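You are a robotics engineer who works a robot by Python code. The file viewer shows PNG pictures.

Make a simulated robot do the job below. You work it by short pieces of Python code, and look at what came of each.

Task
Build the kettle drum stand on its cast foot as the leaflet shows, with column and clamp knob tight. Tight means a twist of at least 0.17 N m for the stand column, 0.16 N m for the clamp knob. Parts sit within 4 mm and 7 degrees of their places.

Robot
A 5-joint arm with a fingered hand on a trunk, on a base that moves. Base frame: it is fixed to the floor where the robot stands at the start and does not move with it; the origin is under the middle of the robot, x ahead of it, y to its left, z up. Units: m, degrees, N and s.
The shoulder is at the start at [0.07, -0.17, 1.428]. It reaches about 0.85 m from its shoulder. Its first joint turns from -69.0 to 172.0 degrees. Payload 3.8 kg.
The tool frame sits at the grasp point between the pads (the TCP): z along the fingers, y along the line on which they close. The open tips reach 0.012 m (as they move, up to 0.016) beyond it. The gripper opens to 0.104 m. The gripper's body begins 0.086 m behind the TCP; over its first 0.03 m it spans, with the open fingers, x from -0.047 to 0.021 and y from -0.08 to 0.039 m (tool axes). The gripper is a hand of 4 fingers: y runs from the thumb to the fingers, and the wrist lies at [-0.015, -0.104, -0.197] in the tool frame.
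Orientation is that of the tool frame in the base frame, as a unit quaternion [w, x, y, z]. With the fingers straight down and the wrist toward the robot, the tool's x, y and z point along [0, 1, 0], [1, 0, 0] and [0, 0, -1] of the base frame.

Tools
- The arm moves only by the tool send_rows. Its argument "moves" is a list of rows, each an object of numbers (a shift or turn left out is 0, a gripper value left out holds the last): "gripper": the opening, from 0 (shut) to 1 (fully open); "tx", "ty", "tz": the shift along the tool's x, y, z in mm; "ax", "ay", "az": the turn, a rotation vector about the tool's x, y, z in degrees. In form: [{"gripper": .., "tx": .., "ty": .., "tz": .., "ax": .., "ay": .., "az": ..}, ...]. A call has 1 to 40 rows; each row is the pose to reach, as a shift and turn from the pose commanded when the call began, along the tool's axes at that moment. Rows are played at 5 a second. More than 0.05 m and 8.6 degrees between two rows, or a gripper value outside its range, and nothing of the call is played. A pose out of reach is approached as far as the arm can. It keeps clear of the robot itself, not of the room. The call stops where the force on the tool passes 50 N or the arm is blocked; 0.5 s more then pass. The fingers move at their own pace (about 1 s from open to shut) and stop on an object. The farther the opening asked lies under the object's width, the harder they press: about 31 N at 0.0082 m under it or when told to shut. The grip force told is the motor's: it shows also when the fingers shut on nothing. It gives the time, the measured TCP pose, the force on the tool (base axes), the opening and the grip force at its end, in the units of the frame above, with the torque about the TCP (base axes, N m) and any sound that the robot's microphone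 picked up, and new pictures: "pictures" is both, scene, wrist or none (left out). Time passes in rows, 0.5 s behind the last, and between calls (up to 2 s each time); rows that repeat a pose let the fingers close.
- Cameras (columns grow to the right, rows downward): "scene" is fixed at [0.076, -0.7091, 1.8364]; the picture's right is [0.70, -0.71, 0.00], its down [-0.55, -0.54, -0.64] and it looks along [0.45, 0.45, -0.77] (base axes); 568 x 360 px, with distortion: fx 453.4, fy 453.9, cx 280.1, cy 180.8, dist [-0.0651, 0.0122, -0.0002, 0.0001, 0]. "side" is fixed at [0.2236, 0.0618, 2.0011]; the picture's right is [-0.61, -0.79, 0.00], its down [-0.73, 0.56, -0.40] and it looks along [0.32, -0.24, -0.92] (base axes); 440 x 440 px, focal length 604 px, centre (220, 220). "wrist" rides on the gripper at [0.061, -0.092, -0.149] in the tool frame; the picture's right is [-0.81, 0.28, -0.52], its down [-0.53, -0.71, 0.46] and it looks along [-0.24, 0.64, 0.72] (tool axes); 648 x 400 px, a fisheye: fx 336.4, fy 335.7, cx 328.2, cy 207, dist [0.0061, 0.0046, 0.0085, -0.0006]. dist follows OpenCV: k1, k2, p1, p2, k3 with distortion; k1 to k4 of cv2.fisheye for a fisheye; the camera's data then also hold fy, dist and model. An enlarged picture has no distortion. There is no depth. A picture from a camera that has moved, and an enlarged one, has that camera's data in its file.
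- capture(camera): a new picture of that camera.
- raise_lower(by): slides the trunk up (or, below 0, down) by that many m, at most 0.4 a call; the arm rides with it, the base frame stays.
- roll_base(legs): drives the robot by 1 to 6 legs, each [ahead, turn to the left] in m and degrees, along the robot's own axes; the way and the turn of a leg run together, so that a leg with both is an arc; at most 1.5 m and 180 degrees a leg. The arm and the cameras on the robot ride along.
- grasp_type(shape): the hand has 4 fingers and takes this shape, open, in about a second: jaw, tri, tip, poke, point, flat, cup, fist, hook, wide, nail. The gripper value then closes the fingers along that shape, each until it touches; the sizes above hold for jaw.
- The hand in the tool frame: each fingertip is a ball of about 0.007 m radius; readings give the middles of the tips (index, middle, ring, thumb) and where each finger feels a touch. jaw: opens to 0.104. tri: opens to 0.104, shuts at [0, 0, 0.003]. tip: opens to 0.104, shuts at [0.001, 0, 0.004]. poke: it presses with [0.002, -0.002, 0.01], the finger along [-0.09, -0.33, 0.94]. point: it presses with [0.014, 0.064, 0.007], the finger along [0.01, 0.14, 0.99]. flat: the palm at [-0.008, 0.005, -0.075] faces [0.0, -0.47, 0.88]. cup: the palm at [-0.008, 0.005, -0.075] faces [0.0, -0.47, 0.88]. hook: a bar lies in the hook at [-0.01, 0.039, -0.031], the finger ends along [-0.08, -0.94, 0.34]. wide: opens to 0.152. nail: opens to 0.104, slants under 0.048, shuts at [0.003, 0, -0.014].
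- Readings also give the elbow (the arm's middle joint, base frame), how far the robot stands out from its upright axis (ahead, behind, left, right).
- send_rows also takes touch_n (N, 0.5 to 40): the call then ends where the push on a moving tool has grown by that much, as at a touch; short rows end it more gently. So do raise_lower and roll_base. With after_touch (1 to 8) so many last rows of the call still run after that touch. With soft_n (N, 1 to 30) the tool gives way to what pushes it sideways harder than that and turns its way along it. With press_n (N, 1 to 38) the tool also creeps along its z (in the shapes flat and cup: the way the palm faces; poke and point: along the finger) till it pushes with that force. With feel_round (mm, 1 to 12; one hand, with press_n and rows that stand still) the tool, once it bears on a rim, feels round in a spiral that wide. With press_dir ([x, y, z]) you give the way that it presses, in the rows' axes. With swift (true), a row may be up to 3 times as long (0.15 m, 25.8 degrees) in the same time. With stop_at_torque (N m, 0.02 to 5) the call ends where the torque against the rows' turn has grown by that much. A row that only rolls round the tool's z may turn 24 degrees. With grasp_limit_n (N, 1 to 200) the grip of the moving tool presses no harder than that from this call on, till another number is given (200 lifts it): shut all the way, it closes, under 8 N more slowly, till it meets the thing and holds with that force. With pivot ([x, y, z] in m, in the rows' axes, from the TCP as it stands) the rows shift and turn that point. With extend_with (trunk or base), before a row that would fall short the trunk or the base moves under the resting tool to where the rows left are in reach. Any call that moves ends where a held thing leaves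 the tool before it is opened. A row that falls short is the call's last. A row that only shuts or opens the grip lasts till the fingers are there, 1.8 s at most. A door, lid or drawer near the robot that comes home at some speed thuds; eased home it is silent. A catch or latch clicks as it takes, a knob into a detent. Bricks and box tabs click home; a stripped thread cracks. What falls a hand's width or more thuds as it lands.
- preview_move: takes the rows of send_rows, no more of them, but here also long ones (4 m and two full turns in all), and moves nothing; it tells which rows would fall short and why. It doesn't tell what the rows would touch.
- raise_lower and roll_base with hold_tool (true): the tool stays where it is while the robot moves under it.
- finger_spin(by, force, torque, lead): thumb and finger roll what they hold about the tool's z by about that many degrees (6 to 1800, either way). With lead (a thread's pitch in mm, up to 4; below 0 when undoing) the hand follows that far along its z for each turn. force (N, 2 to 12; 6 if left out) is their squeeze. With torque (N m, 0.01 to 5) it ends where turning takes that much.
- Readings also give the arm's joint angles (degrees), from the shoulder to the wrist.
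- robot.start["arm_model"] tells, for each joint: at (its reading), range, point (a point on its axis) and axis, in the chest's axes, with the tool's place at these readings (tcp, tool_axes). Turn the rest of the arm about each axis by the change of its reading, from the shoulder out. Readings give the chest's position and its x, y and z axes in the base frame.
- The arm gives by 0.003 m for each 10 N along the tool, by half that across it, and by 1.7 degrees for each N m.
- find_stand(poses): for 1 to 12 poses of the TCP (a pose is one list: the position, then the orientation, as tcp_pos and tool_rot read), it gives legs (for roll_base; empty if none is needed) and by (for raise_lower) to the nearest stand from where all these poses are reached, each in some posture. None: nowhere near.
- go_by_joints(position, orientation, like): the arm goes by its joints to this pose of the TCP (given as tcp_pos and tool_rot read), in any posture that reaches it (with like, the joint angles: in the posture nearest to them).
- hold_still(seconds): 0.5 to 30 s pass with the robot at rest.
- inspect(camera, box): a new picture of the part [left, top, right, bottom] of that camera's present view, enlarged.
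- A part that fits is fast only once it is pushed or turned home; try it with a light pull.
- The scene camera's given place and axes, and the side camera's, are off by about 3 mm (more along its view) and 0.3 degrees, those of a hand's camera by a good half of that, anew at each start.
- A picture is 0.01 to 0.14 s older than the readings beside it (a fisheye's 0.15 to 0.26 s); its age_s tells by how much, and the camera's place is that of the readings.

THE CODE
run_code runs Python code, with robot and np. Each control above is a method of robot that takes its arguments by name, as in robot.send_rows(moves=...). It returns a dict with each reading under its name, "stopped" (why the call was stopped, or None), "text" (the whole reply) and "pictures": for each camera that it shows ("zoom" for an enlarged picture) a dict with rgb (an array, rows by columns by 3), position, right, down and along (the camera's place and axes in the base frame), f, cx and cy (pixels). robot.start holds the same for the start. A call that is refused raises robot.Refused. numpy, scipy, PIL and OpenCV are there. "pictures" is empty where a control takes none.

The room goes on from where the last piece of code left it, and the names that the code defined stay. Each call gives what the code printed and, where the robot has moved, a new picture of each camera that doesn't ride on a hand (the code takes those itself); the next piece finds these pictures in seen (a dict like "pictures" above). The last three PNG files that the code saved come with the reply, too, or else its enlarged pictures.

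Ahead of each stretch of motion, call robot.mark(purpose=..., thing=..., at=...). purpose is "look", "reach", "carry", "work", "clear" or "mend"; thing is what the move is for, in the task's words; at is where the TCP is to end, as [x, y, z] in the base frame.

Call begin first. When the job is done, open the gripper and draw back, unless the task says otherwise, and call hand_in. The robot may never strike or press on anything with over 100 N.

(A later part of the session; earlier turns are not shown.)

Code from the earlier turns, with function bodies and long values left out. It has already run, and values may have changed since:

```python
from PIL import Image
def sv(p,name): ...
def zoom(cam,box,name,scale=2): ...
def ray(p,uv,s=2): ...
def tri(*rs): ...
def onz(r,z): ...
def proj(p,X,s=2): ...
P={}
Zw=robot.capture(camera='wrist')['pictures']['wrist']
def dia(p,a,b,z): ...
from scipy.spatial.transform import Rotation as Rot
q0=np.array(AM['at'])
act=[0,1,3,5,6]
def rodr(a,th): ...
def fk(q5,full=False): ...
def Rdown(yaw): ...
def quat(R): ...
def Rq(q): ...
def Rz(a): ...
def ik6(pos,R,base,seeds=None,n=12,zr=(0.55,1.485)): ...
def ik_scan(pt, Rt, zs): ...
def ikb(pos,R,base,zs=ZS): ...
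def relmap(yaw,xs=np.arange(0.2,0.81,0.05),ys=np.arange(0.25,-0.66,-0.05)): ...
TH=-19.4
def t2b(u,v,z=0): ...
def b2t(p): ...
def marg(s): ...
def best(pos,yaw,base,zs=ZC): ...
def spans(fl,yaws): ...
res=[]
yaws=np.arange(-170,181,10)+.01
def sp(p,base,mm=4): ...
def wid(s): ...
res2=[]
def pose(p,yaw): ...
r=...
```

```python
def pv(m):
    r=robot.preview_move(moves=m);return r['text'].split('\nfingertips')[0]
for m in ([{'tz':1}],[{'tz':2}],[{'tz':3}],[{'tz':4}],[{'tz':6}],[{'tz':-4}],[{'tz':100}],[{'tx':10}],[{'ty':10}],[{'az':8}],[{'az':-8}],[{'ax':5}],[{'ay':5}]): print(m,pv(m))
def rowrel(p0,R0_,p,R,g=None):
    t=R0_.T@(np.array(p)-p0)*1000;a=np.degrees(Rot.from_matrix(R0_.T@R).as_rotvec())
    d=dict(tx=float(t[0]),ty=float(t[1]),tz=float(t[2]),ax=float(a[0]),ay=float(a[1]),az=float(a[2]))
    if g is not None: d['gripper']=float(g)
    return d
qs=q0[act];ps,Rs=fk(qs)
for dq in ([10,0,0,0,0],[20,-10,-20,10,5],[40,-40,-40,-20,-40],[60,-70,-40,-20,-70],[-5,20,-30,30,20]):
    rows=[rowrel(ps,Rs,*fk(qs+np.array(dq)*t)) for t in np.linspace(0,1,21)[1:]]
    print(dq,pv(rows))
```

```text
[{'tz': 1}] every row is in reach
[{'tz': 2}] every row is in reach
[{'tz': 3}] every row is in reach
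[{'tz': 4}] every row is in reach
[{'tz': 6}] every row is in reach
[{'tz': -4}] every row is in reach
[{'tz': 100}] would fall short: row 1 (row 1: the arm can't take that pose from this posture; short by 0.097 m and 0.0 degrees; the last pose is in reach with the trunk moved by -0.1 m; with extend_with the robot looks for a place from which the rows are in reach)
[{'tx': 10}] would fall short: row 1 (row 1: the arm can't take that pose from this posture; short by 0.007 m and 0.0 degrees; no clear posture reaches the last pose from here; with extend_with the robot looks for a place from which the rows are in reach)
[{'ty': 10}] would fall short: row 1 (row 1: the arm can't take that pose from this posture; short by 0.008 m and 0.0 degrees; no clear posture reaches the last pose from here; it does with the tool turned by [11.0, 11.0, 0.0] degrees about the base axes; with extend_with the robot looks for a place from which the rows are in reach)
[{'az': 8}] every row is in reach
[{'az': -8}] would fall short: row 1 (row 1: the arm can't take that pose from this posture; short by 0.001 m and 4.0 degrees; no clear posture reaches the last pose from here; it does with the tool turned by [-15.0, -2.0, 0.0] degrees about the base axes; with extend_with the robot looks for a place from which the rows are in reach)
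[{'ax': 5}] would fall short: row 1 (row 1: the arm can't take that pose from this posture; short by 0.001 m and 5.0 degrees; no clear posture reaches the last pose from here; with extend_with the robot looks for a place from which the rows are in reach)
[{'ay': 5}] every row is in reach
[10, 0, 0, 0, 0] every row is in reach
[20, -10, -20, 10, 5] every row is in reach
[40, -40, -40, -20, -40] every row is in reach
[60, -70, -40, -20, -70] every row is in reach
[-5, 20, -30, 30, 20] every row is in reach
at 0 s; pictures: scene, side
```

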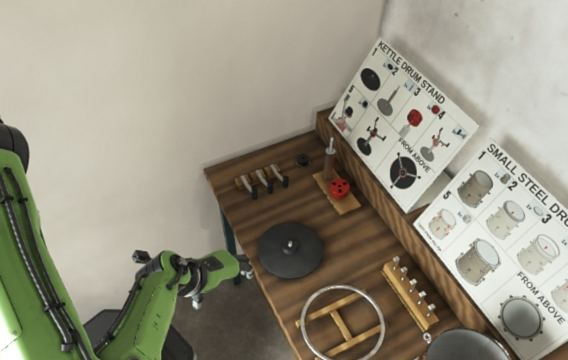

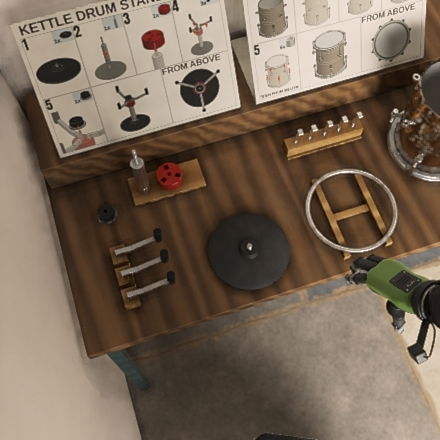

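```python
def B(Bu,Bv,H): b=t2b(Bu,Bv);return (b[0],b[1],H+TH)
for Bu in (-0.42,-0.38,-0.34,-0.30):
  for Bv in (-0.38,-0.44,-0.50,-0.56):
    ba=[]
    for H in range(60,121,5):
        ss=[best(t2b(u,-.13,.794),TH,B(Bu,Bv,H)) for u in (.186,.088)]
        if all(s is not None and s[5]<1.42 for s in ss): ba.append((H,round(min(marg(s) for s in ss))))
    print('==',Bu,Bv,'arms',ba)
    for H in range(40,86,5):
        base=B(Bu,Bv,H);d={}
        for nm,p in (('foot',t2b(.112,-.385,.99)),('col',t2b(.33,-.2066,.875)),('hub',t2b(.333,-.2707,.785)),('knob',t2b(.2957,-.1115,.77))):
            d[nm]=[s for s in sp(p,base) if s[1]>=H]
        if wid(d['foot'])>=50 and d['col']: print('   ',H,d)
```

```text
== -0.42 -0.38 arms [(70, 7), (75, 21), (80, 30)]
    50 {'foot': [(20, 110)], 'col': [(40, 60)], 'hub': [(40, 70)], 'knob': []}
== -0.42 -0.44 arms [(75, 4), (80, 20), (85, 30)]
    55 {'foot': [(30, 120)], 'col': [(50, 60)], 'hub': [(40, 70)], 'knob': []}
    60 {'foot': [(30, 110)], 'col': [(50, 70)], 'hub': [(50, 80)], 'knob': [(60, 60)]}
== -0.42 -0.5 arms [(80, 3), (85, 21), (90, 24)]
    60 {'foot': [(40, 140)], 'col': [(50, 60)], 'hub': [(50, 70)], 'knob': []}
    65 {'foot': [(30, 120)], 'col': [(50, 70)], 'hub': [(50, 80)], 'knob': []}
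== -0.42 -0.56 arms [(85, 3), (90, 23), (95, 11)]
== -0.38 -0.38 arms [(75, 6), (80, 18), (85, 26)]
    50 {'foot': [(20, 100)], 'col': [(40, 70)], 'hub': [(40, 90)], 'knob': []}
== -0.38 -0.44 arms [(80, 5), (85, 18), (90, 28)]
    55 {'foot': [(30, 120)], 'col': [(50, 70)], 'hub': [(40, 90)], 'knob': []}
    60 {'foot': [(20, 100)], 'col': [(50, 80)], 'hub': [(50, 100)], 'knob': [(60, 70)]}
== -0.38 -0.5 arms [(85, 6), (90, 20), (95, 28)]
    60 {'foot': [(40, 130)], 'col': [(50, 70)], 'hub': [(50, 80)], 'knob': []}
    65 {'foot': [(30, 120)], 'col': [(50, 80)], 'hub': [(50, 100)], 'knob': [(60, 70)]}
== -0.38 -0.56 arms [(90, 9), (95, 24), (100, 12)]
    65 {'foot': [(50, 150)], 'col': [(60, 70)], 'hub': [(50, 80)], 'knob': []}
    70 {'foot': [(40, 130)], 'col': [(60, 80)], 'hub': [(60, 100)], 'knob': []}
== -0.34 -0.38 arms [(80, 2), (85, 13), (90, 21)]
    45 {'foot': [(30, 110)], 'col': [(60, 60)], 'hub': [(40, 80)], 'knob': []}
    50 {'foot': [(0, 90)], 'col': [(40, 80)], 'hub': [(40, 100)], 'knob': []}
== -0.34 -0.44 arms [(85, 2), (90, 15), (95, 24)]
    55 {'foot': [(40, 110)], 'col': [(50, 80)], 'hub': [(40, 100)], 'knob': []}
== -0.34 -0.5 arms [(90, 6), (95, 19)]
    60 {'foot': [(40, 130)], 'col': [(50, 80)], 'hub': [(50, 100)], 'knob': []}
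    65 {'foot': [(30, 110)], 'col': [(50, 100)], 'hub': [(50, 120)], 'knob': [(70, 70)]}
== -0.34 -0.56 arms [(95, 11), (100, 24)]
    65 {'foot': [(50, 150)], 'col': [(60, 80)], 'hub': [(50, 100)], 'knob': []}
    70 {'foot': [(40, 130)], 'col': [(60, 90)], 'hub': [(60, 110)], 'knob': [(70, 70)]}
== -0.3 -0.38 arms [(90, 7), (95, 15), (100, 22)]
    45 {'foot': [(50, 100)], 'col': [(60, 70)], 'hub': [(40, 100)], 'knob': []}
== -0.3 -0.44 arms [(95, 10), (100, 20)]
    50 {'foot': [(60, 130)], 'col': [(70, 70)], 'hub': [(40, 90)], 'knob': []}
    55 {'foot': [(50, 100)], 'col': [(50, 90)], 'hub': [(40, 120)], 'knob': []}
== -0.3 -0.5 arms [(95, 3), (100, 16)]
    60 {'foot': [(60, 130)], 'col': [(50, 90)], 'hub': [(50, 120)], 'knob': []}
    65 {'foot': [(50, 110)], 'col': [(60, 110)], 'hub': [(50, 150)], 'knob': [(70, 80)]}
== -0.3 -0.56 arms [(100, 11)]
    65 {'foot': [(70, 150)], 'col': [(60, 80)], 'hub': [(50, 110)], 'knob': []}
    70 {'foot': [(60, 130)], 'col': [(60, 100)], 'hub': [(60, 130)], 'knob': [(80, 80)]}
at 0 s; pictures: none, as the robot has not moved
```

```python
Zc7=zoom('scene',[40,270,200,360],'a.png')
Zw1=zoom('wrist',[0,200,260,400],'b.png')
Zs7=zoom('side',[200,320,440,440],'c.png')
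print({k:v for k,v in Zw1.items() if k!='rgb'})
```

```text
{'position': array([ 0.196 , -0.2619,  1.135 ]), 'right': array([ 0.2747, -0.8112,  0.5163]), 'down': array([-0.7139, -0.5317, -0.4556]), 'along': array([ 0.6441, -0.2435, -0.7252]), 'f': 433.9, 'cx': 737.0, 'cy': 113.2, 'age_s': 0.239}
at 0 s; pictures: a.png, b.png, c.png
```

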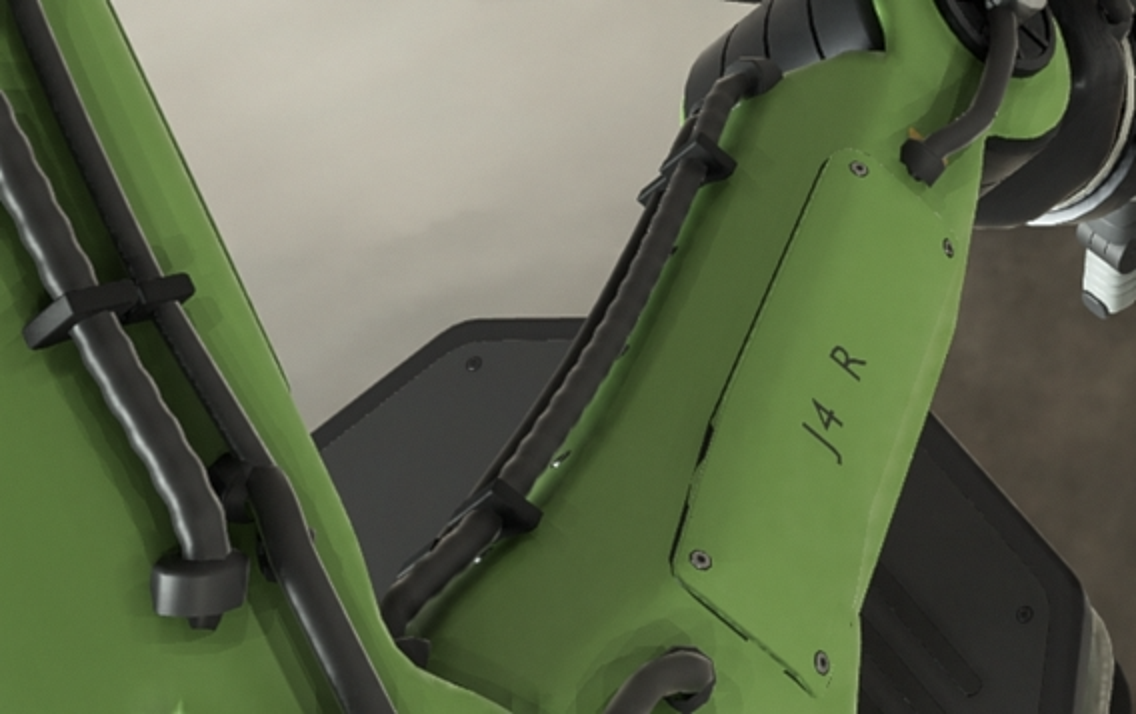

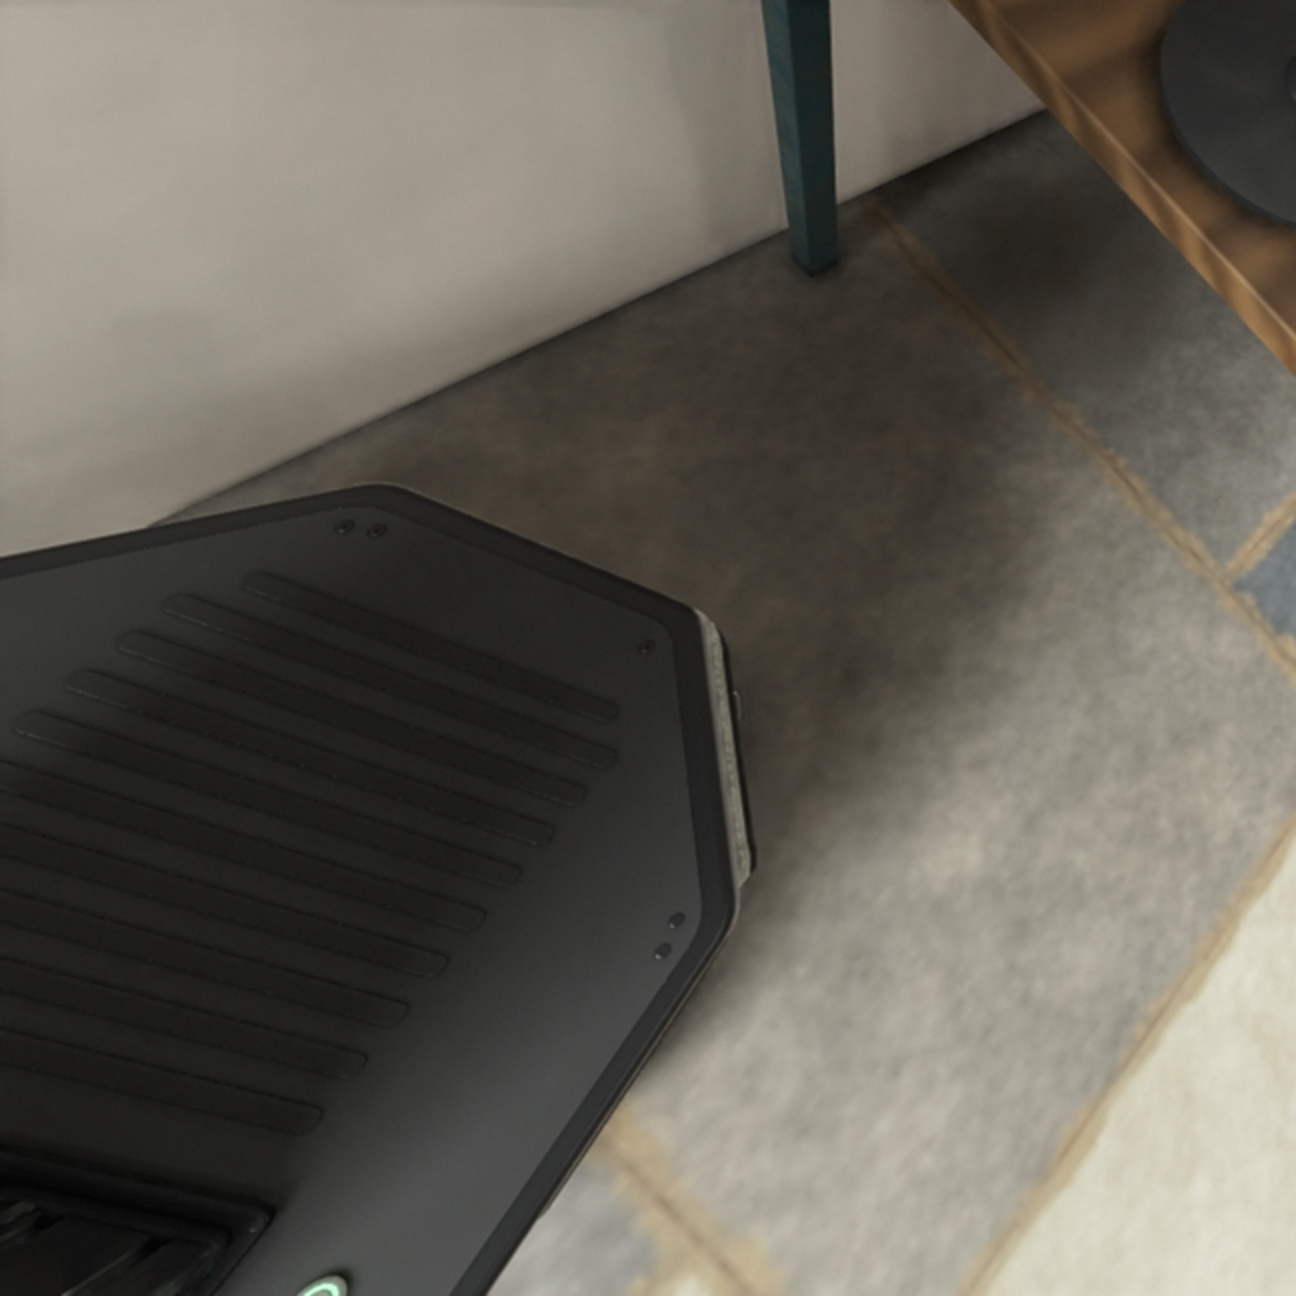

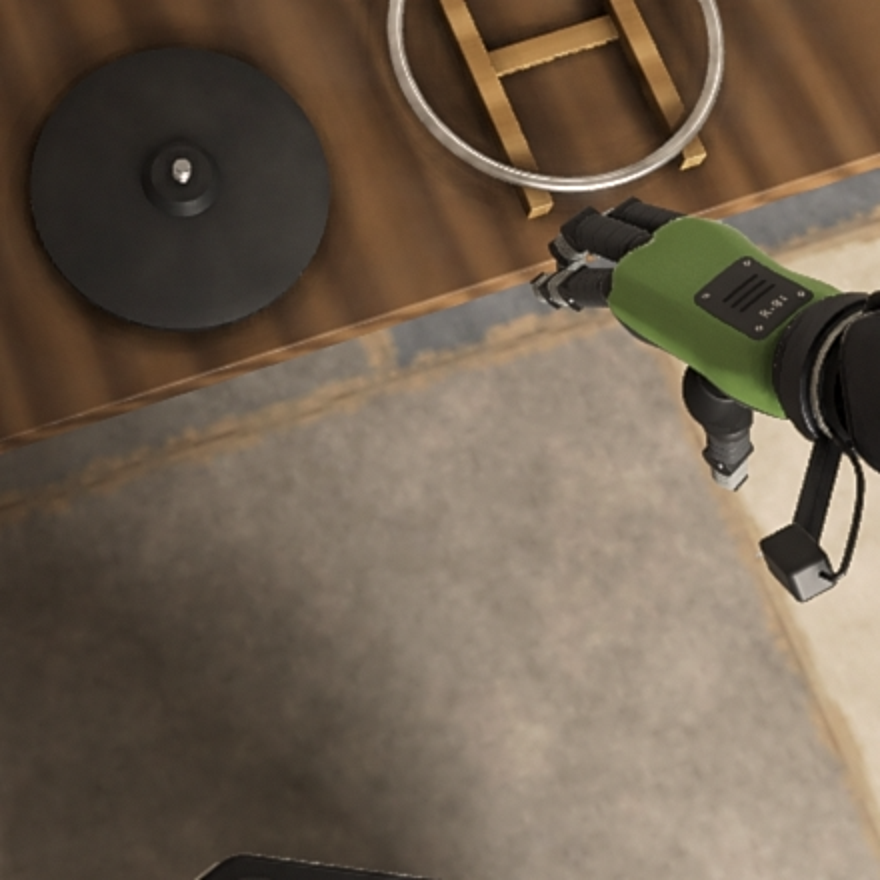

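```python
c,e=tri(ray(Zc7,(1024,614)),ray(Zw1,(647,647)));print(c,e)
zb=c[2]
for nm,r_ in (('w1',ray(Zw1,(385,484))),('w2',ray(Zw1,(700,610))),('w3',ray(Zw1,(737,915))),('w4',ray(Zw1,(0,558))),('w5',ray(Zw1,(497,1296))),('c1',ray(Zc7,(470,320))),('c2',ray(Zc7,(1082,590))),('c3',ray(Zc7,(312,432))),('s1',ray(Zs7,(235,855)))):
    p=onz(r_,zb);print(nm,p,np.hypot(p[0],p[1]))
print('wall',b2t(onz(ray(Zw1,(155,524)),0)),b2t(onz(ray(Zw1,(780,231)),0)),b2t(onz(ray(Zw1,(1040,110)),0)),'robot',b2t([0,0,0]))
print('bumper',onz(ray(Zw1,(757,865)),0.1))
```

```text
[ 0.2196 -0.0993  0.2716] [1.91, 1.91]
w1 [0.2461 0.0911 0.2716] 0.2623781845072616
w2 [ 0.248  -0.1094  0.2716] 0.2710501833974261
w3 [ 0.1079 -0.2486  0.2716] 0.2709792815474606
w4 [0.1497 0.1907 0.2716] 0.2424529235978409
w5 [-0.0559 -0.2552  0.2716] 0.261285414849237
c1 [0.1086 0.2322 0.2716] 0.2563766050163475
c2 [ 0.2492 -0.1111  0.2716] 0.2728261236487188
c3 [0.0184 0.2366 0.2716] 0.23728297634118792
s1 [ 0.2478 -0.1073  0.2716] 0.2700144335453985
wall [-0.4229  0.0195  0.    ] [0.0332 0.0218 0.    ] [0.3753 0.0224 0.    ] robot [-0.5004 -0.313   0.    ]
bumper [ 0.1207 -0.2372  0.1   ]
at 0 s; pictures: none, as the robot has not moved
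```

```python
def jac(q):
    p,R=fk(q);J=np.zeros((6,5))
    for i in range(5):
        d=np.zeros(5);d[i]=1e-3;p2,R2=fk(q+d)
        J[:3,i]=(p2-p)*1e6;J[3:,i]=np.degrees(Rot.from_matrix(R2@R.T).as_rotvec())*1e3
    return J # mm/deg, deg/deg
def nullv(q):
    U,S,V=np.linalg.svd(jac(q));n=U[:,5];return n/np.linalg.norm(n[:3])*np.sign(n[2])
print(nullv(qs))
for m in ([{'tz':7}],[{'tz':8}],[{'tz':14}],[{'tz':20}],[{'tz':30}],[{'tz':-10}],[{'tz':-20}],[{'tz':-30}],[{'ax':2}],[{'ax':3}],[{'ax':4}],[{'ax':-4}],[{'ty':20}],[{'ty':-20}],[{'tx':20}],[{'tx':-20}]): print(m,pv(m)[:130])
```

```text
[-0.6438 -0.5374  0.5447  1.239  -2.9163  0.4594]
[{'tz': 7}] would fall short: row 1 (row 1: the arm can't take that pose from this posture; short by 0.004 m and 0.0 degrees; no clear posture
[{'tz': 8}] would fall short: row 1 (row 1: the arm can't take that pose from this posture; short by 0.006 m and 0.0 degrees; no clear posture
[{'tz': 14}] would fall short: row 1 (row 1: the arm can't take that pose from this posture; short by 0.011 m and 0.0 degrees; no clear posture
[{'tz': 20}] would fall short: row 1 (row 1: the arm can't take that pose from this posture; short by 0.018 m and 0.0 degrees; no clear posture
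[{'tz': 30}] would fall short: row 1 (row 1: the arm can't take that pose from this posture; short by 0.028 m and 0.0 degrees; no clear posture
[{'tz': -10}] would fall short: row 1 (row 1: the arm can't take that pose from this posture; short by 0.008 m and 0.0 degrees; no clear posture
[{'tz': -20}] would fall short: row 1 (row 1: the arm can't take that pose from this posture; short by 0.018 m and 0.0 degrees; no clear posture
[{'tz': -30}] would fall short: row 1 (row 1: the arm can't take that pose from this posture; short by 0.028 m and 0.0 degrees; no clear posture
[{'ax': 2}] every row is in reach
[{'ax': 3}] every row is in reach
[{'ax': 4}] would fall short: row 1 (row 1: the arm can't take that pose from this posture; short by 0.001 m and 4.0 degrees; no clear posture
[{'ax': -4}] would fall short: row 1 (row 1: the arm can't take that pose from this posture; short by 0.001 m and 4.0 degrees; no clear posture
[{'ty': 20}] would fall short: row 1 (row 1: the arm can't take that pose from this posture; short by 0.018 m and 0.0 degrees; no clear posture
[{'ty': -20}] would fall short: row 1 (row 1: the arm can't take that pose from this posture; short by 0.018 m and 0.0 degrees; no clear posture
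[{'tx': 20}] would fall short: row 1 (row 1: the arm can't take that pose from this posture; short by 0.018 m and 0.0 degrees; no clear posture
[{'tx': -20}] would fall short: row 1 (row 1: the arm can't take that pose from this posture; short by 0.018 m and 0.0 degrees; no clear posture
at 0 s; pictures: scene, side
```

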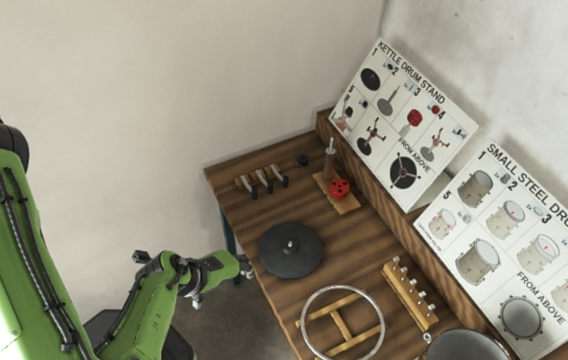

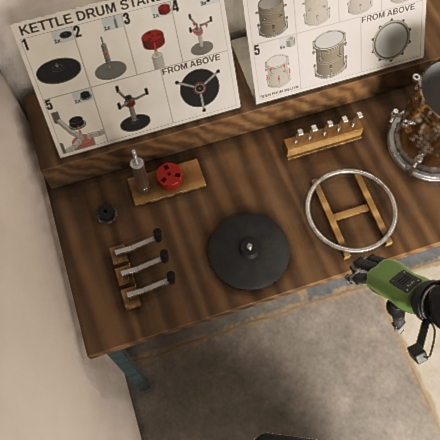

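```python
ZF=np.linspace(0.9,1.6,141)
def show(nm,p,yawT,base):
    ss=[o for o in ikb(p,Rdown(yawT+TH),base,ZF) if o[5]>p[2]+.1]
    for s in ss:
        n=nullv(s[:5]);print('  %-5s hd %4d q'%(nm,yawT),np.round(s[:5]).astype(int),'chest %.3f'%s[5],'null',np.round(n,2))
    if not ss: print('  %-5s hd %4d none'%(nm,yawT))
FOOT=t2b(.1122,-.3853)
def armpose(hd,z=.94):
    # TCP when an arm is seated, for hand heading hd (table); arm points to hd-90
    a=np.radians(hd-90);return t2b(.1122+.034*np.cos(a),-.3853+.034*np.sin(a),z)
for cand in ((-.38,-.44,58,90),(-.37,-.50,65,95)):
    base=B(*cand[:3]);print(cand,base)
    for hd in (60,70,80): show('col',t2b(.33,-.2066,.87),hd,base)
    for hd in (70,80,90): show('hub',t2b(.333,-.2707,.78),hd,base)
    for hd in (60,70): show('knob',t2b(.2957,-.1115,.77),hd,base)
    for hd in (50,70,90,110): show('foot',FOOT+[0,0,.9],hd,base)
    for hd in (-10,0,10,20,30,50,80,110,120,130,140): show('arm',armpose(hd),hd,base)
    for u in (.186,.137,.088): show('rack',t2b(u,-.13,.794),0,B(cand[0],cand[1],cand[3]))
    for hd in (70,80,90,100): show('knob',t2b(.2957,-.1115,.77),hd,B(cand[0],cand[1],75))
```

```text
(-0.38, -0.44, 58, 90) (np.float64(0.07142449195108214), np.float64(-0.15979673938113714), 38.6)
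  col   hd   60 q [-52 130  78  13 128] chest 1.136 null [-0.75  0.22  0.62 -3.31  1.99 -2.31]
  col   hd   70 q [-48 129  74  25 120] chest 1.097 null [-0.84  0.23  0.49 -3.34  0.96 -2.11]
  col   hd   80 q [-44 130  68  39 113] chest 1.045 null [-0.91  0.27  0.32 -3.56  0.08 -2.14]
  hub   hd   70 q [-50 119  76  22 109] chest 1.069 null [-0.77  0.27  0.58 -2.54  0.73 -1.49]
  hub   hd   80 q [-48 119  72  33 102] chest 1.040 null [-0.81  0.32  0.49 -2.89  0.13 -1.59]
  hub   hd   90 q [-46 121  66  46  96] chest 1.001 null [-0.85  0.37  0.37 -3.24 -0.39 -1.7 ]
  knob  hd   60 q [-51 145  77  15 143] chest 0.980 null [-0.81  0.16  0.56 -5.7   2.54 -4.18]
  knob  hd   70 none
  foot  hd   50 q [-52  74 119 -34  81] chest 1.365 null [-0.68 -0.37  0.64  0.79 -2.88  0.5 ]
  foot  hd   70 q [-55  80 112 -15  70] chest 1.371 null [-0.57 -0.28  0.77  0.42 -1.5  -0.06]
  foot  hd   90 q [-58  88 107   2  62] chest 1.365 null [-0.52 -0.18  0.84 -0.34 -0.74 -0.4 ]
  foot  hd  110 q [-61  97 101  17  52] chest 1.353 null [-0.51 -0.1   0.85 -1.21 -0.49 -0.52]
  arm   hd  -10 q [-34  46 126 -87  97] chest 1.403 null [ 0.04 -0.78  0.63  7.31  2.61  0.37]
  arm   hd    0 q [-38  50 124 -76  93] chest 1.415 null [ 0.28 -0.71  0.65  7.68  4.71  0.28]
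  arm   hd   10 q [-41  53 121 -65  89] chest 1.426 null [ 0.64 -0.55  0.54  7.6   7.4   0.08]
  arm   hd   20 q [-53  74 125 -58 105] chest 1.393 null [-0.89 -0.32  0.33 -0.21 -5.79  1.88]
  arm   hd   20 q [-42  53 116 -53  81] chest 1.445 null [ 0.9  -0.36  0.24  6.81  8.86  0.44]
  arm   hd   30 q [-49  66 118 -46  88] chest 1.422 null [-0.91 -0.19  0.37 -1.26 -6.22  0.79]
  arm   hd   50 q [-52  73 111 -26  79] chest 1.425 null [-0.69 -0.24  0.69  0.24 -3.02  0.21]
  arm   hd   80 q [-56  86 103   0  68] chest 1.407 null [-0.55 -0.12  0.83 -0.31 -0.89 -0.38]
  arm   hd  110 q [-60 100  96  22  56] chest 1.378 null [-0.56 -0.02  0.83 -1.56 -0.48 -0.61]
  arm   hd  120 q [-61 105  95  29  51] chest 1.368 null [-0.58 -0.01  0.81 -1.93 -0.54 -0.56]
  arm   hd  130 q [-62 110  93  34  46] chest 1.360 null [-0.6  -0.    0.8  -2.25 -0.65 -0.44]
  arm   hd  140 q [-64 114  91  39  41] chest 1.355 null [-0.62 -0.01  0.78 -2.51 -0.78 -0.24]
  rack  hd    0 q [ -7  37  66 -60  94] chest 1.408 null [-0.36 -0.52  0.78 10.38 -0.59  0.46]
  rack  hd    0 q [-14  38  84 -73  98] chest 1.369 null [-0.31 -0.63  0.71  9.59 -0.16  0.19]
  rack  hd    0 q [-17  38 101 -87 101] chest 1.320 null [-0.3  -0.72  0.63  8.47 -0.14  0.19]
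  knob  hd   70 q [-54 114  75  12 118] chest 1.104 null [-0.65  0.34  0.68 -1.95  1.27 -1.37]
  knob  hd   80 q [-52 113  71  22 109] chest 1.083 null [-0.7   0.38  0.6  -2.29  0.62 -1.39]
  knob  hd   90 q [-50 114  67  33 102] chest 1.057 null [-0.74  0.43  0.52 -2.68  0.11 -1.51]
  knob  hd  100 q [-49 115  61  45  96] chest 1.023 null [-0.76  0.49  0.41 -3.06 -0.32 -1.64]
(-0.37, -0.5, 65, 95) (np.float64(0.060927050617536005), np.float64(-0.21971171017683028), 45.6)
  col   hd   60 q [-55 127  76  10 131] chest 1.162 null [-0.68  0.29  0.67 -3.05  2.32 -2.32]
  col   hd   70 q [-51 126  73  21 122] chest 1.128 null [-0.78  0.3   0.56 -3.06  1.27 -2.02]
  col   hd   80 q [-47 126  68  33 114] chest 1.087 null [-0.84  0.33  0.42 -3.27  0.43 -1.99]
  hub   hd   70 q [-52 116  76  18 112] chest 1.093 null [-0.71  0.3   0.63 -2.23  0.91 -1.39]
  hub   hd   80 q [-50 116  72  28 104] chest 1.069 null [-0.76  0.35  0.55 -2.6   0.33 -1.47]
  hub   hd   90 q [-48 117  66  40  97] chest 1.039 null [-0.79  0.41  0.45 -2.98 -0.16 -1.59]
  knob  hd   60 q [-57 142  73  12 146] chest 1.018 null [-0.72  0.3   0.63 -5.52  3.07 -4.23]
  knob  hd   70 q [-49 141  69  25 137] chest 0.947 null [-0.87  0.23  0.43 -4.81  1.49 -3.41]
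  foot  hd   50 q [-51  74 122 -41  86] chest 1.357 null [-0.72 -0.4   0.58  0.87 -3.32  0.8 ]
  foot  hd   70 q [-54  78 115 -21  74] chest 1.370 null [-0.6  -0.31  0.73  0.61 -1.9   0.11]
  foot  hd   90 q [-57  85 108  -4  65] chest 1.367 null [-0.53 -0.22  0.82 -0.05 -0.93 -0.3 ]
  foot  hd  110 q [-60  94 103  12  56] chest 1.357 null [-0.51 -0.12  0.85 -0.91 -0.53 -0.51]
  arm   hd  -10 q [-31  44 128 -95  99] chest 1.394 null [-0.07 -0.81  0.58  7.05  1.51  0.38]
  arm   hd    0 q [-35  47 126 -84  95] chest 1.407 null [ 0.1  -0.76  0.64  7.44  3.15  0.36]
  arm   hd   10 q [-39  50 123 -73  92] chest 1.419 null [ 0.38 -0.67  0.64  7.76  5.47  0.23]
  arm   hd   20 q [-64  95 130 -65 134] chest 1.370 null [-0.14 -0.53  0.84  2.92  2.08  0.33]
  arm   hd   20 q [-41  53 120 -62  87] chest 1.431 null [ 0.74 -0.49  0.46  7.43  8.04  0.13]
  arm   hd   30 q [-50  69 122 -54  97] chest 1.405 null [-0.93 -0.23  0.28 -1.09 -6.5   1.47]
  arm   hd   30 q [-39  48 111 -48  74] chest 1.467 null [ 0.88 -0.43  0.2   7.68  8.85  1.32]
  arm   hd   50 q [-51  70 113 -33  82] chest 1.425 null [-0.75 -0.24  0.61  0.02 -3.92  0.39]
  arm   hd   80 q [-55  83 105  -6  71] chest 1.412 null [-0.57 -0.15  0.81 -0.06 -1.18 -0.27]
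  arm   hd  110 q [-59  97  98  18  59] chest 1.384 null [-0.55 -0.04  0.83 -1.28 -0.48 -0.6 ]
  arm   hd  120 q [-60 102  96  24  55] chest 1.374 null [-0.57 -0.01  0.82 -1.68 -0.49 -0.6 ]
  arm   hd  130 q [-61 106  94  31  50] chest 1.365 null [-0.59 -0.    0.81 -2.04 -0.57 -0.53]
  arm   hd  140 q [-63 111  92  36  45] chest 1.358 null [-0.61 -0.    0.79 -2.34 -0.69 -0.39]
  rack  hd    0 q [ -1  37  57 -59  95] chest 1.410 null [-0.48 -0.37  0.79  9.7  -1.75  0.6 ]
  rack  hd    0 q [ -8  37  76 -73  99] chest 1.377 null [-0.43 -0.55  0.72  9.55 -1.2   0.28]
  rack  hd    0 q [-11  37  93 -87 101] chest 1.330 null [-0.41 -0.66  0.63  8.68 -1.02  0.23]
  knob  hd   70 q [-55 124  72  14 128] chest 1.061 null [-0.69  0.35  0.64 -2.78  1.8  -2.04]
  knob  hd   80 q [-51 123  68  25 119] chest 1.028 null [-0.77  0.38  0.52 -2.94  0.9  -1.89]
  knob  hd   90 q [-48 123  63  38 111] chest 0.986 null [-0.82  0.42  0.39 -3.21  0.16 -1.93]
  knob  hd  100 q [-45 126  54  54 107] chest 0.917 null [-0.85  0.49  0.19 -3.51 -0.59 -2.07]
at 0 s; pictures: none, as the robot has not moved
```

```python
ZF=np.linspace(0.9,1.62,145)
for Bu,Bv in ((-.38,-.44),(-.40,-.50),(-.34,-.52)):
    print('B',Bu,Bv)
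    for hd in (-100,-90,-80,-70,-60,-50,-40,150,160,170,180,190,200):
        o=[]
        for H in range(0,101,5):
            for s in ikb(armpose(hd),Rdown(hd+TH),B(Bu,Bv,H),ZF):
                if 1.05<s[5]<1.455 and marg(s)>2: o.append((round(marg(s)),H,np.round(s[:5]).astype(int).tolist(),round(float(s[5]),3)))
        print('  ',hd,sorted(o)[::-1][:2])
```

```text
B -0.38 -0.44
   -100 []
   -90 []
   -80 []
   -70 []
   -60 []
   -50 [(7, 65, [-24, 33, 114, -108, 124], 1.454)]
   -40 [(12, 65, [-29, 37, 118, -103, 119], 1.443)]
   150 [(10, 45, [-50, 137, 97, 52, 46], 1.222), (7, 50, [-59, 130, 94, 47, 41], 1.292)]
   160 [(5, 45, [-53, 142, 95, 56, 39], 1.224), (4, 50, [-62, 135, 92, 50, 34], 1.295)]
   170 []
   180 []
   190 []
   200 []
B -0.4 -0.5
   -100 []
   -90 []
   -80 []
   -70 []
   -60 []
   -50 []
   -40 []
   150 [(11, 55, [-55, 130, 90, 52, 47], 1.255), (9, 50, [-43, 138, 91, 61, 55], 1.153)]
   160 [(9, 55, [-57, 134, 88, 56, 40], 1.255), (5, 50, [-44, 142, 89, 67, 48], 1.142)]
   170 [(5, 55, [-61, 138, 86, 59, 33], 1.264)]
   180 []
   190 []
   200 []
B -0.34 -0.52
   -100 []
   -90 []
   -80 []
   -70 []
   -60 []
   -50 []
   -40 []
   150 [(14, 55, [-50, 133, 103, 41, 51], 1.246), (8, 60, [-58, 125, 100, 37, 46], 1.306)]
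   160 [(10, 55, [-51, 137, 102, 47, 45], 1.238), (6, 60, [-60, 130, 99, 42, 40], 1.302)]
   170 [(5, 55, [-53, 142, 100, 51, 39], 1.236), (4, 60, [-62, 135, 97, 45, 34], 1.304)]
   180 []
   190 []
   200 []
at 0 s; pictures: none, as the robot has not moved
```

```python
LOG=[]
def rec(r,show=True):
    global S
    S=r;LOG.append({k:v for k,v in r.items() if k!='pictures'})
    if show: print(r['text'])
    return r
COL=np.array([0.8184,-0.1755,0.8846])
robot.mark(purpose='reach',thing='stand column',at=[0.818,-0.1755,0.872])
bx,by,bh=B(-.375,-.45,60)
d=np.degrees(np.arctan2(by,bx));print(bx,by,bh,d)
r=rec(robot.roll_base(legs=[[0,float(d)],[float(np.hypot(bx,by)),0],[0,float(bh-d)]]))
```

```text
0.0728189939219831 -0.17088977162003172 40.6 -66.92033391076544
time: 9.0
tcp_pos: [0.4992, -0.2358, 0.9844]
tool_rot: [0.001, 0.424, 0.906, 0.0]
contact_force: [0.2, -0.7, 0.2]
wrist_torque: [-0.02, 0.02, 0.0]
grip_width: 0.1037
gripper_force: 0.0
shape: jaw
fingertips: [[0.0062, 0.0585, 0.0028], [-0.0111, 0.059, 0.0044], [-0.0282, 0.0589, -0.0002], [-0.0007, -0.0595, 0.0022]]
joint angles: [-53.0, 70.8, 0.0, 130.7, 0.0, -40.6, 70.8]
elbow: [0.3872, -0.5492, 1.338]
trunk travel left (down, up): [-0.881, 0.059]
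robot x, y, heading: [0.0719, -0.1751, 40.0]
stands out: [0.363, 0.272, 0.309, 0.568]
chest position: [0.0743, -0.1727, 1.4287]
chest axes: [[0.7674, 0.6412, 0.0002], [-0.6412, 0.7674, 0.0003], [0.0, -0.0004, 1.0]]
at 9 s; pictures: scene, side
```

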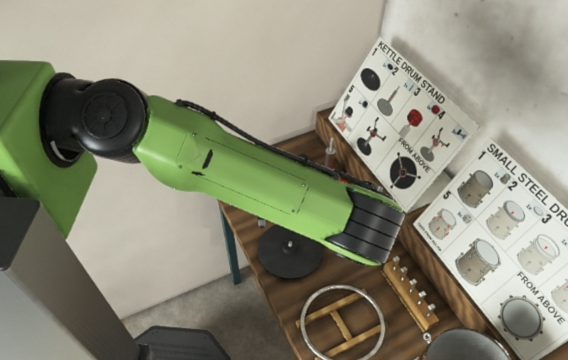

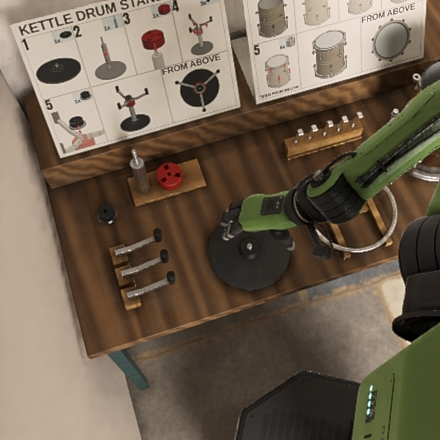

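```python
import cv2
def wproj(p,X):
    v=np.array(X)-p['position'];c=np.array([v@p['right'],v@p['down'],v@p['along']])
    r=np.hypot(c[0],c[1]);th=np.arctan2(r,c[2]);k=p['dist'];td=th*(1+k[0]*th**2+k[1]*th**4+k[2]*th**6+k[3]*th**8)
    return np.array([p['cx']+p['f']*td*c[0]/r,p['cy']+p['fy']*td*c[1]/r])
def wcap(name=None):
    p=robot.capture(camera='wrist')['pictures']['wrist']
    if name: Image.fromarray(p['rgb']).resize((1296,800),Image.BICUBIC).save(name)
    return p
def wzoom(X,half,name,w=None):
    w=w or wcap();u,v=wproj(w,X)
    u=np.clip(u,half,648-half);v=np.clip(v,half,400-half)
    r=robot.inspect(camera='wrist',box=[int(u-half),int(v-half),int(u+half),int(v+half)]);p=r['pictures']['zoom']
    im=Image.fromarray(p['rgb']);im.resize((im.width*2,im.height*2),Image.BICUBIC).save(name);return p
W1=wcap('a.png')
Wa=wzoom(P['stud'],40,'b.png',W1);Wb=wzoom([.81,-.2,.85],60,'c.png',W1)
print(proj(Wa,P['stud']),proj(Wb,P['coltip']),proj(Wb,P['colsh']),proj(Wb,P['hubc']))
```

```text
[688.0712 615.5978] [1012.9497  197.4266] [733.8749 390.8679] [ 439.1956 1040.4348]
at 9 s; pictures: a.png, b.png, c.png
```

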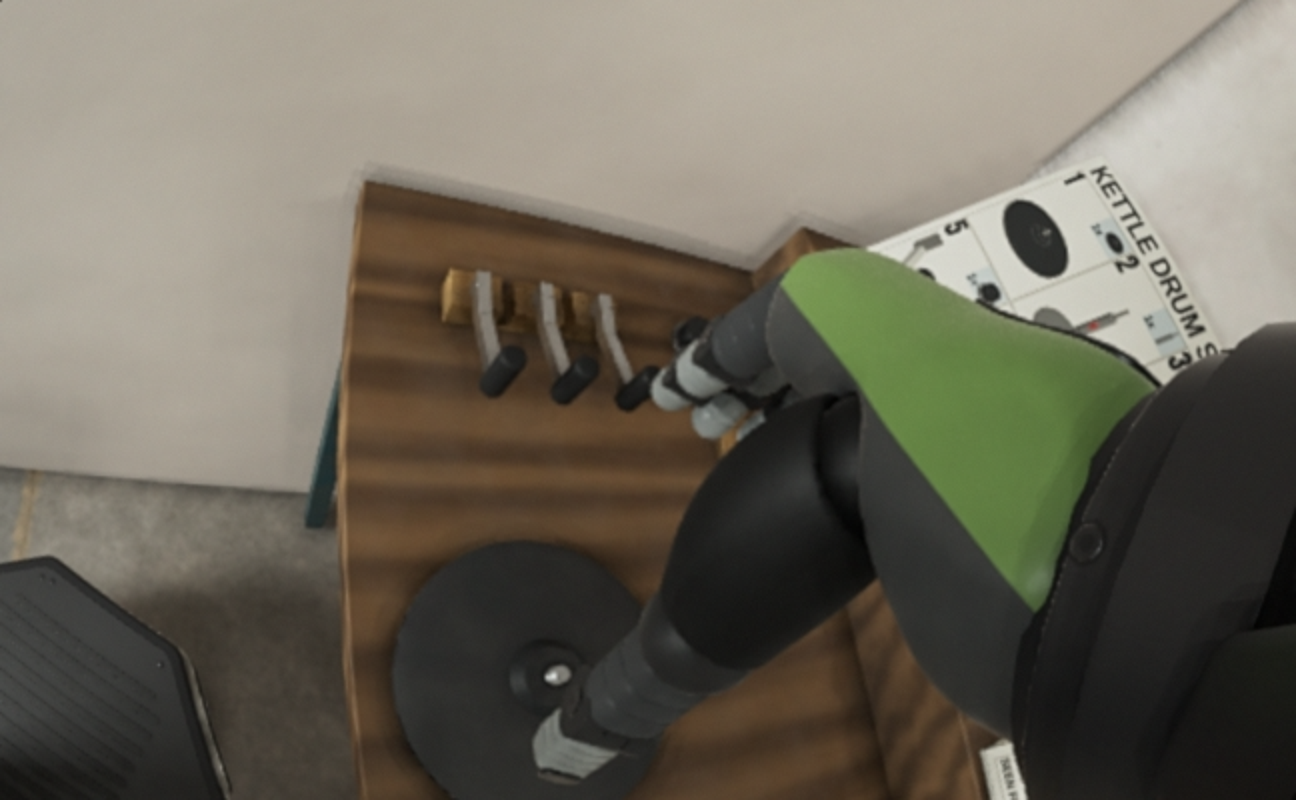

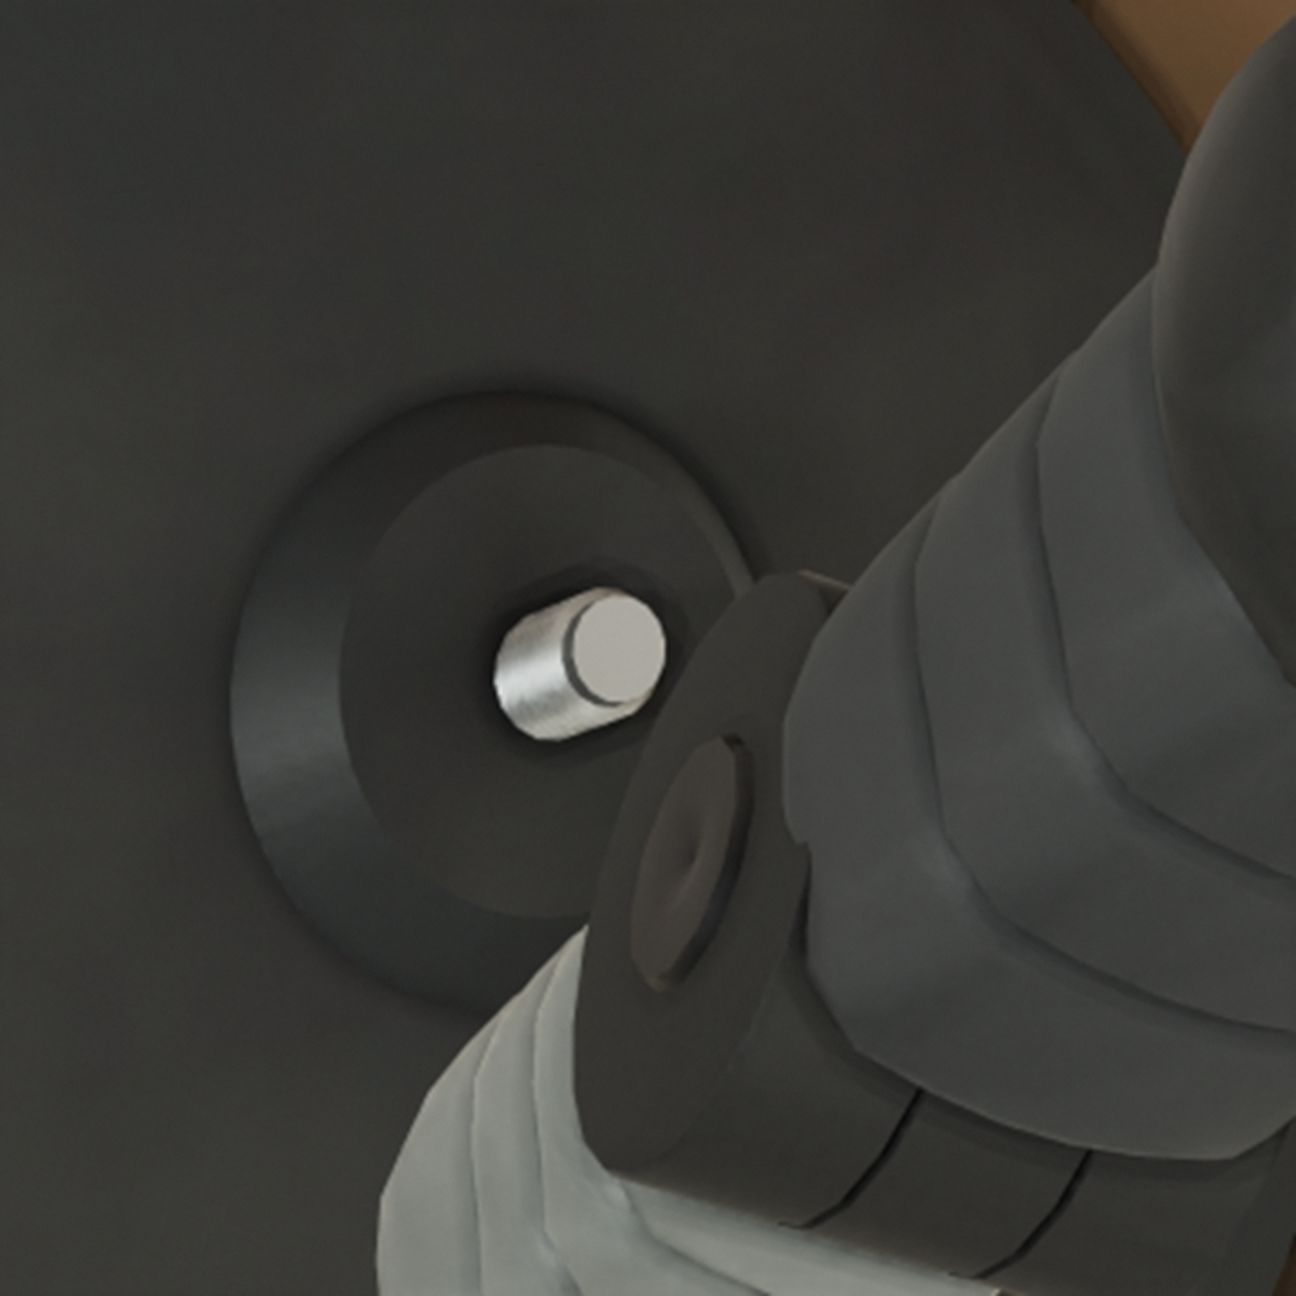

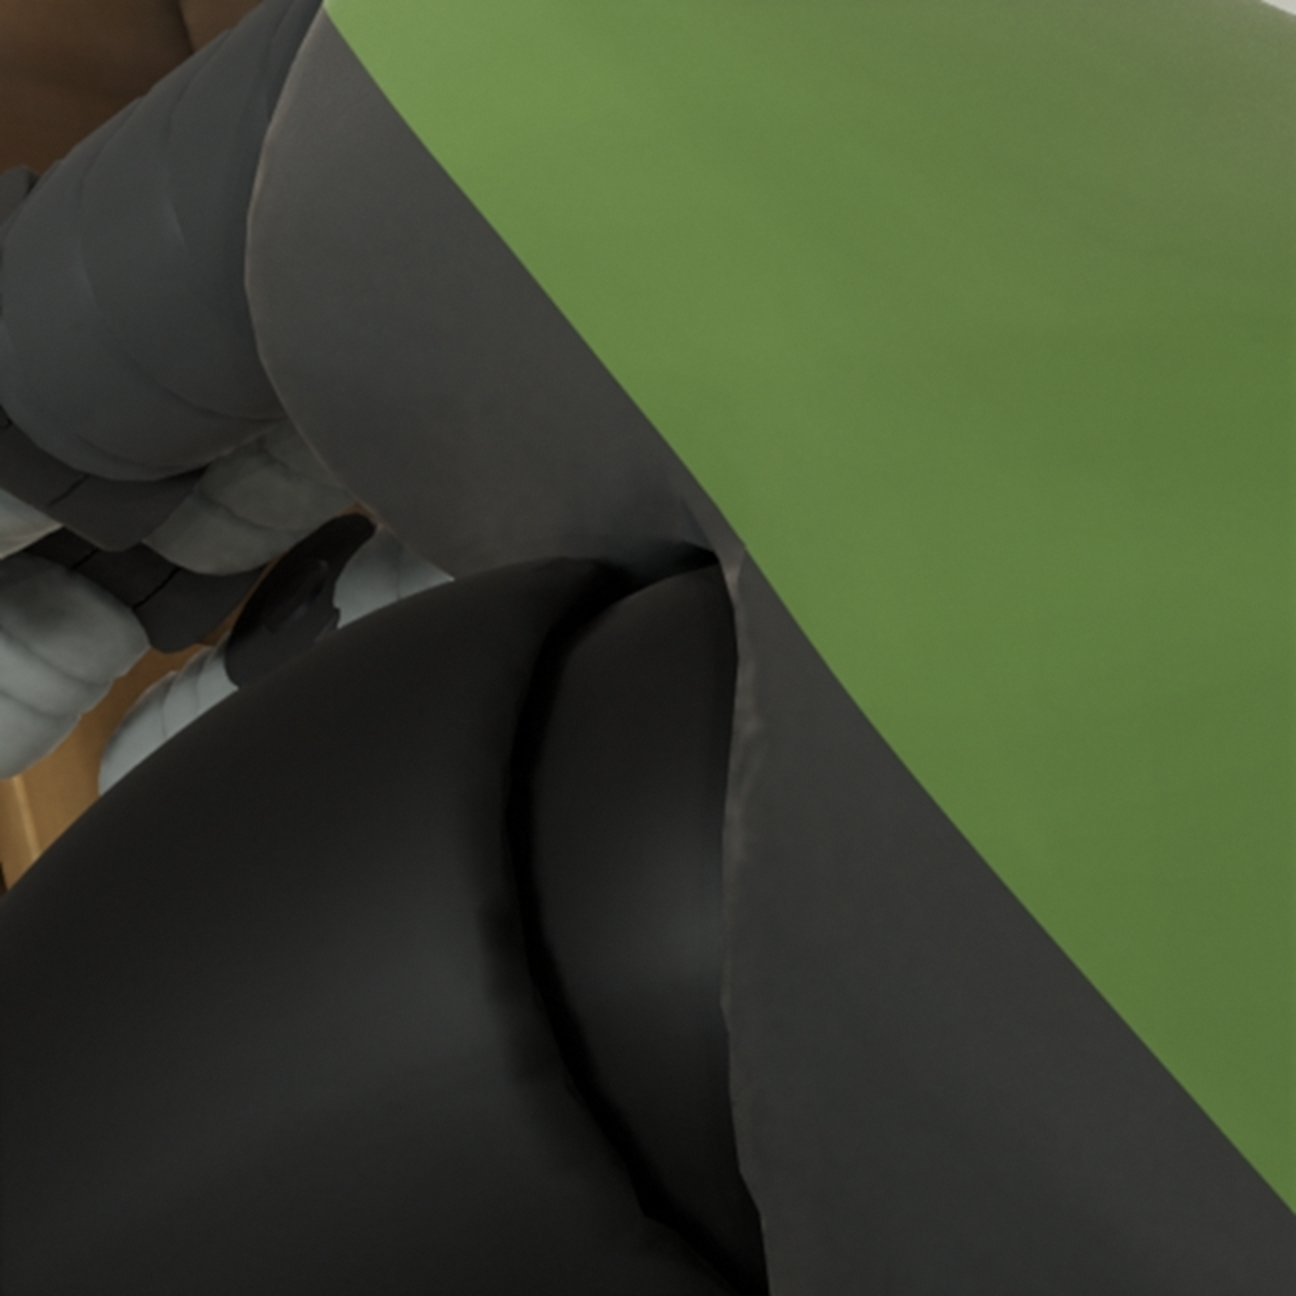

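```python
Wc=wzoom(P['a2bend'],62,'a.png',W1)
Wd=wzoom([0.576,0.129,0.7577],40,'b.png',W1)
im=Image.fromarray(Zw['rgb']).crop((130,0,350,220)).resize((1320,1320),Image.BICUBIC);im.save('c.png')
for k in ('a1peg','a2peg','a3peg','a1bend','a2bend','a3bend','a1tip','a2tip','a3tip'): print(k,proj(Wc,P[k]))
for k in ('stud','hubc','coltip','a1peg','a3peg','a3tip','knob'): print(k,(wproj(Zw,P[k])-[130,0])*6)
```

```text
a1peg [961.6486 571.9969]
a2peg [666.3993 510.2021]
a3peg [336.7526 442.9106]
a1bend [987.3931 739.9233]
a2bend [686.892  684.3927]
a3bend [346.6673 621.3433]
a1tip [1215.432   941.1434]
a2tip [886.4258 893.9418]
a3tip [511.8557 840.8132]
stud [908.0115 841.8166]
hubc [1096.0517  377.942 ]
coltip [1180.8294  -71.9309]
a1peg [487.2877 145.9297]
a3peg [217.3184 207.2678]
a3tip [441.5175 280.0498]
knob [707.8067 141.6719]
at 9 s; pictures: a.png, b.png, c.png
```

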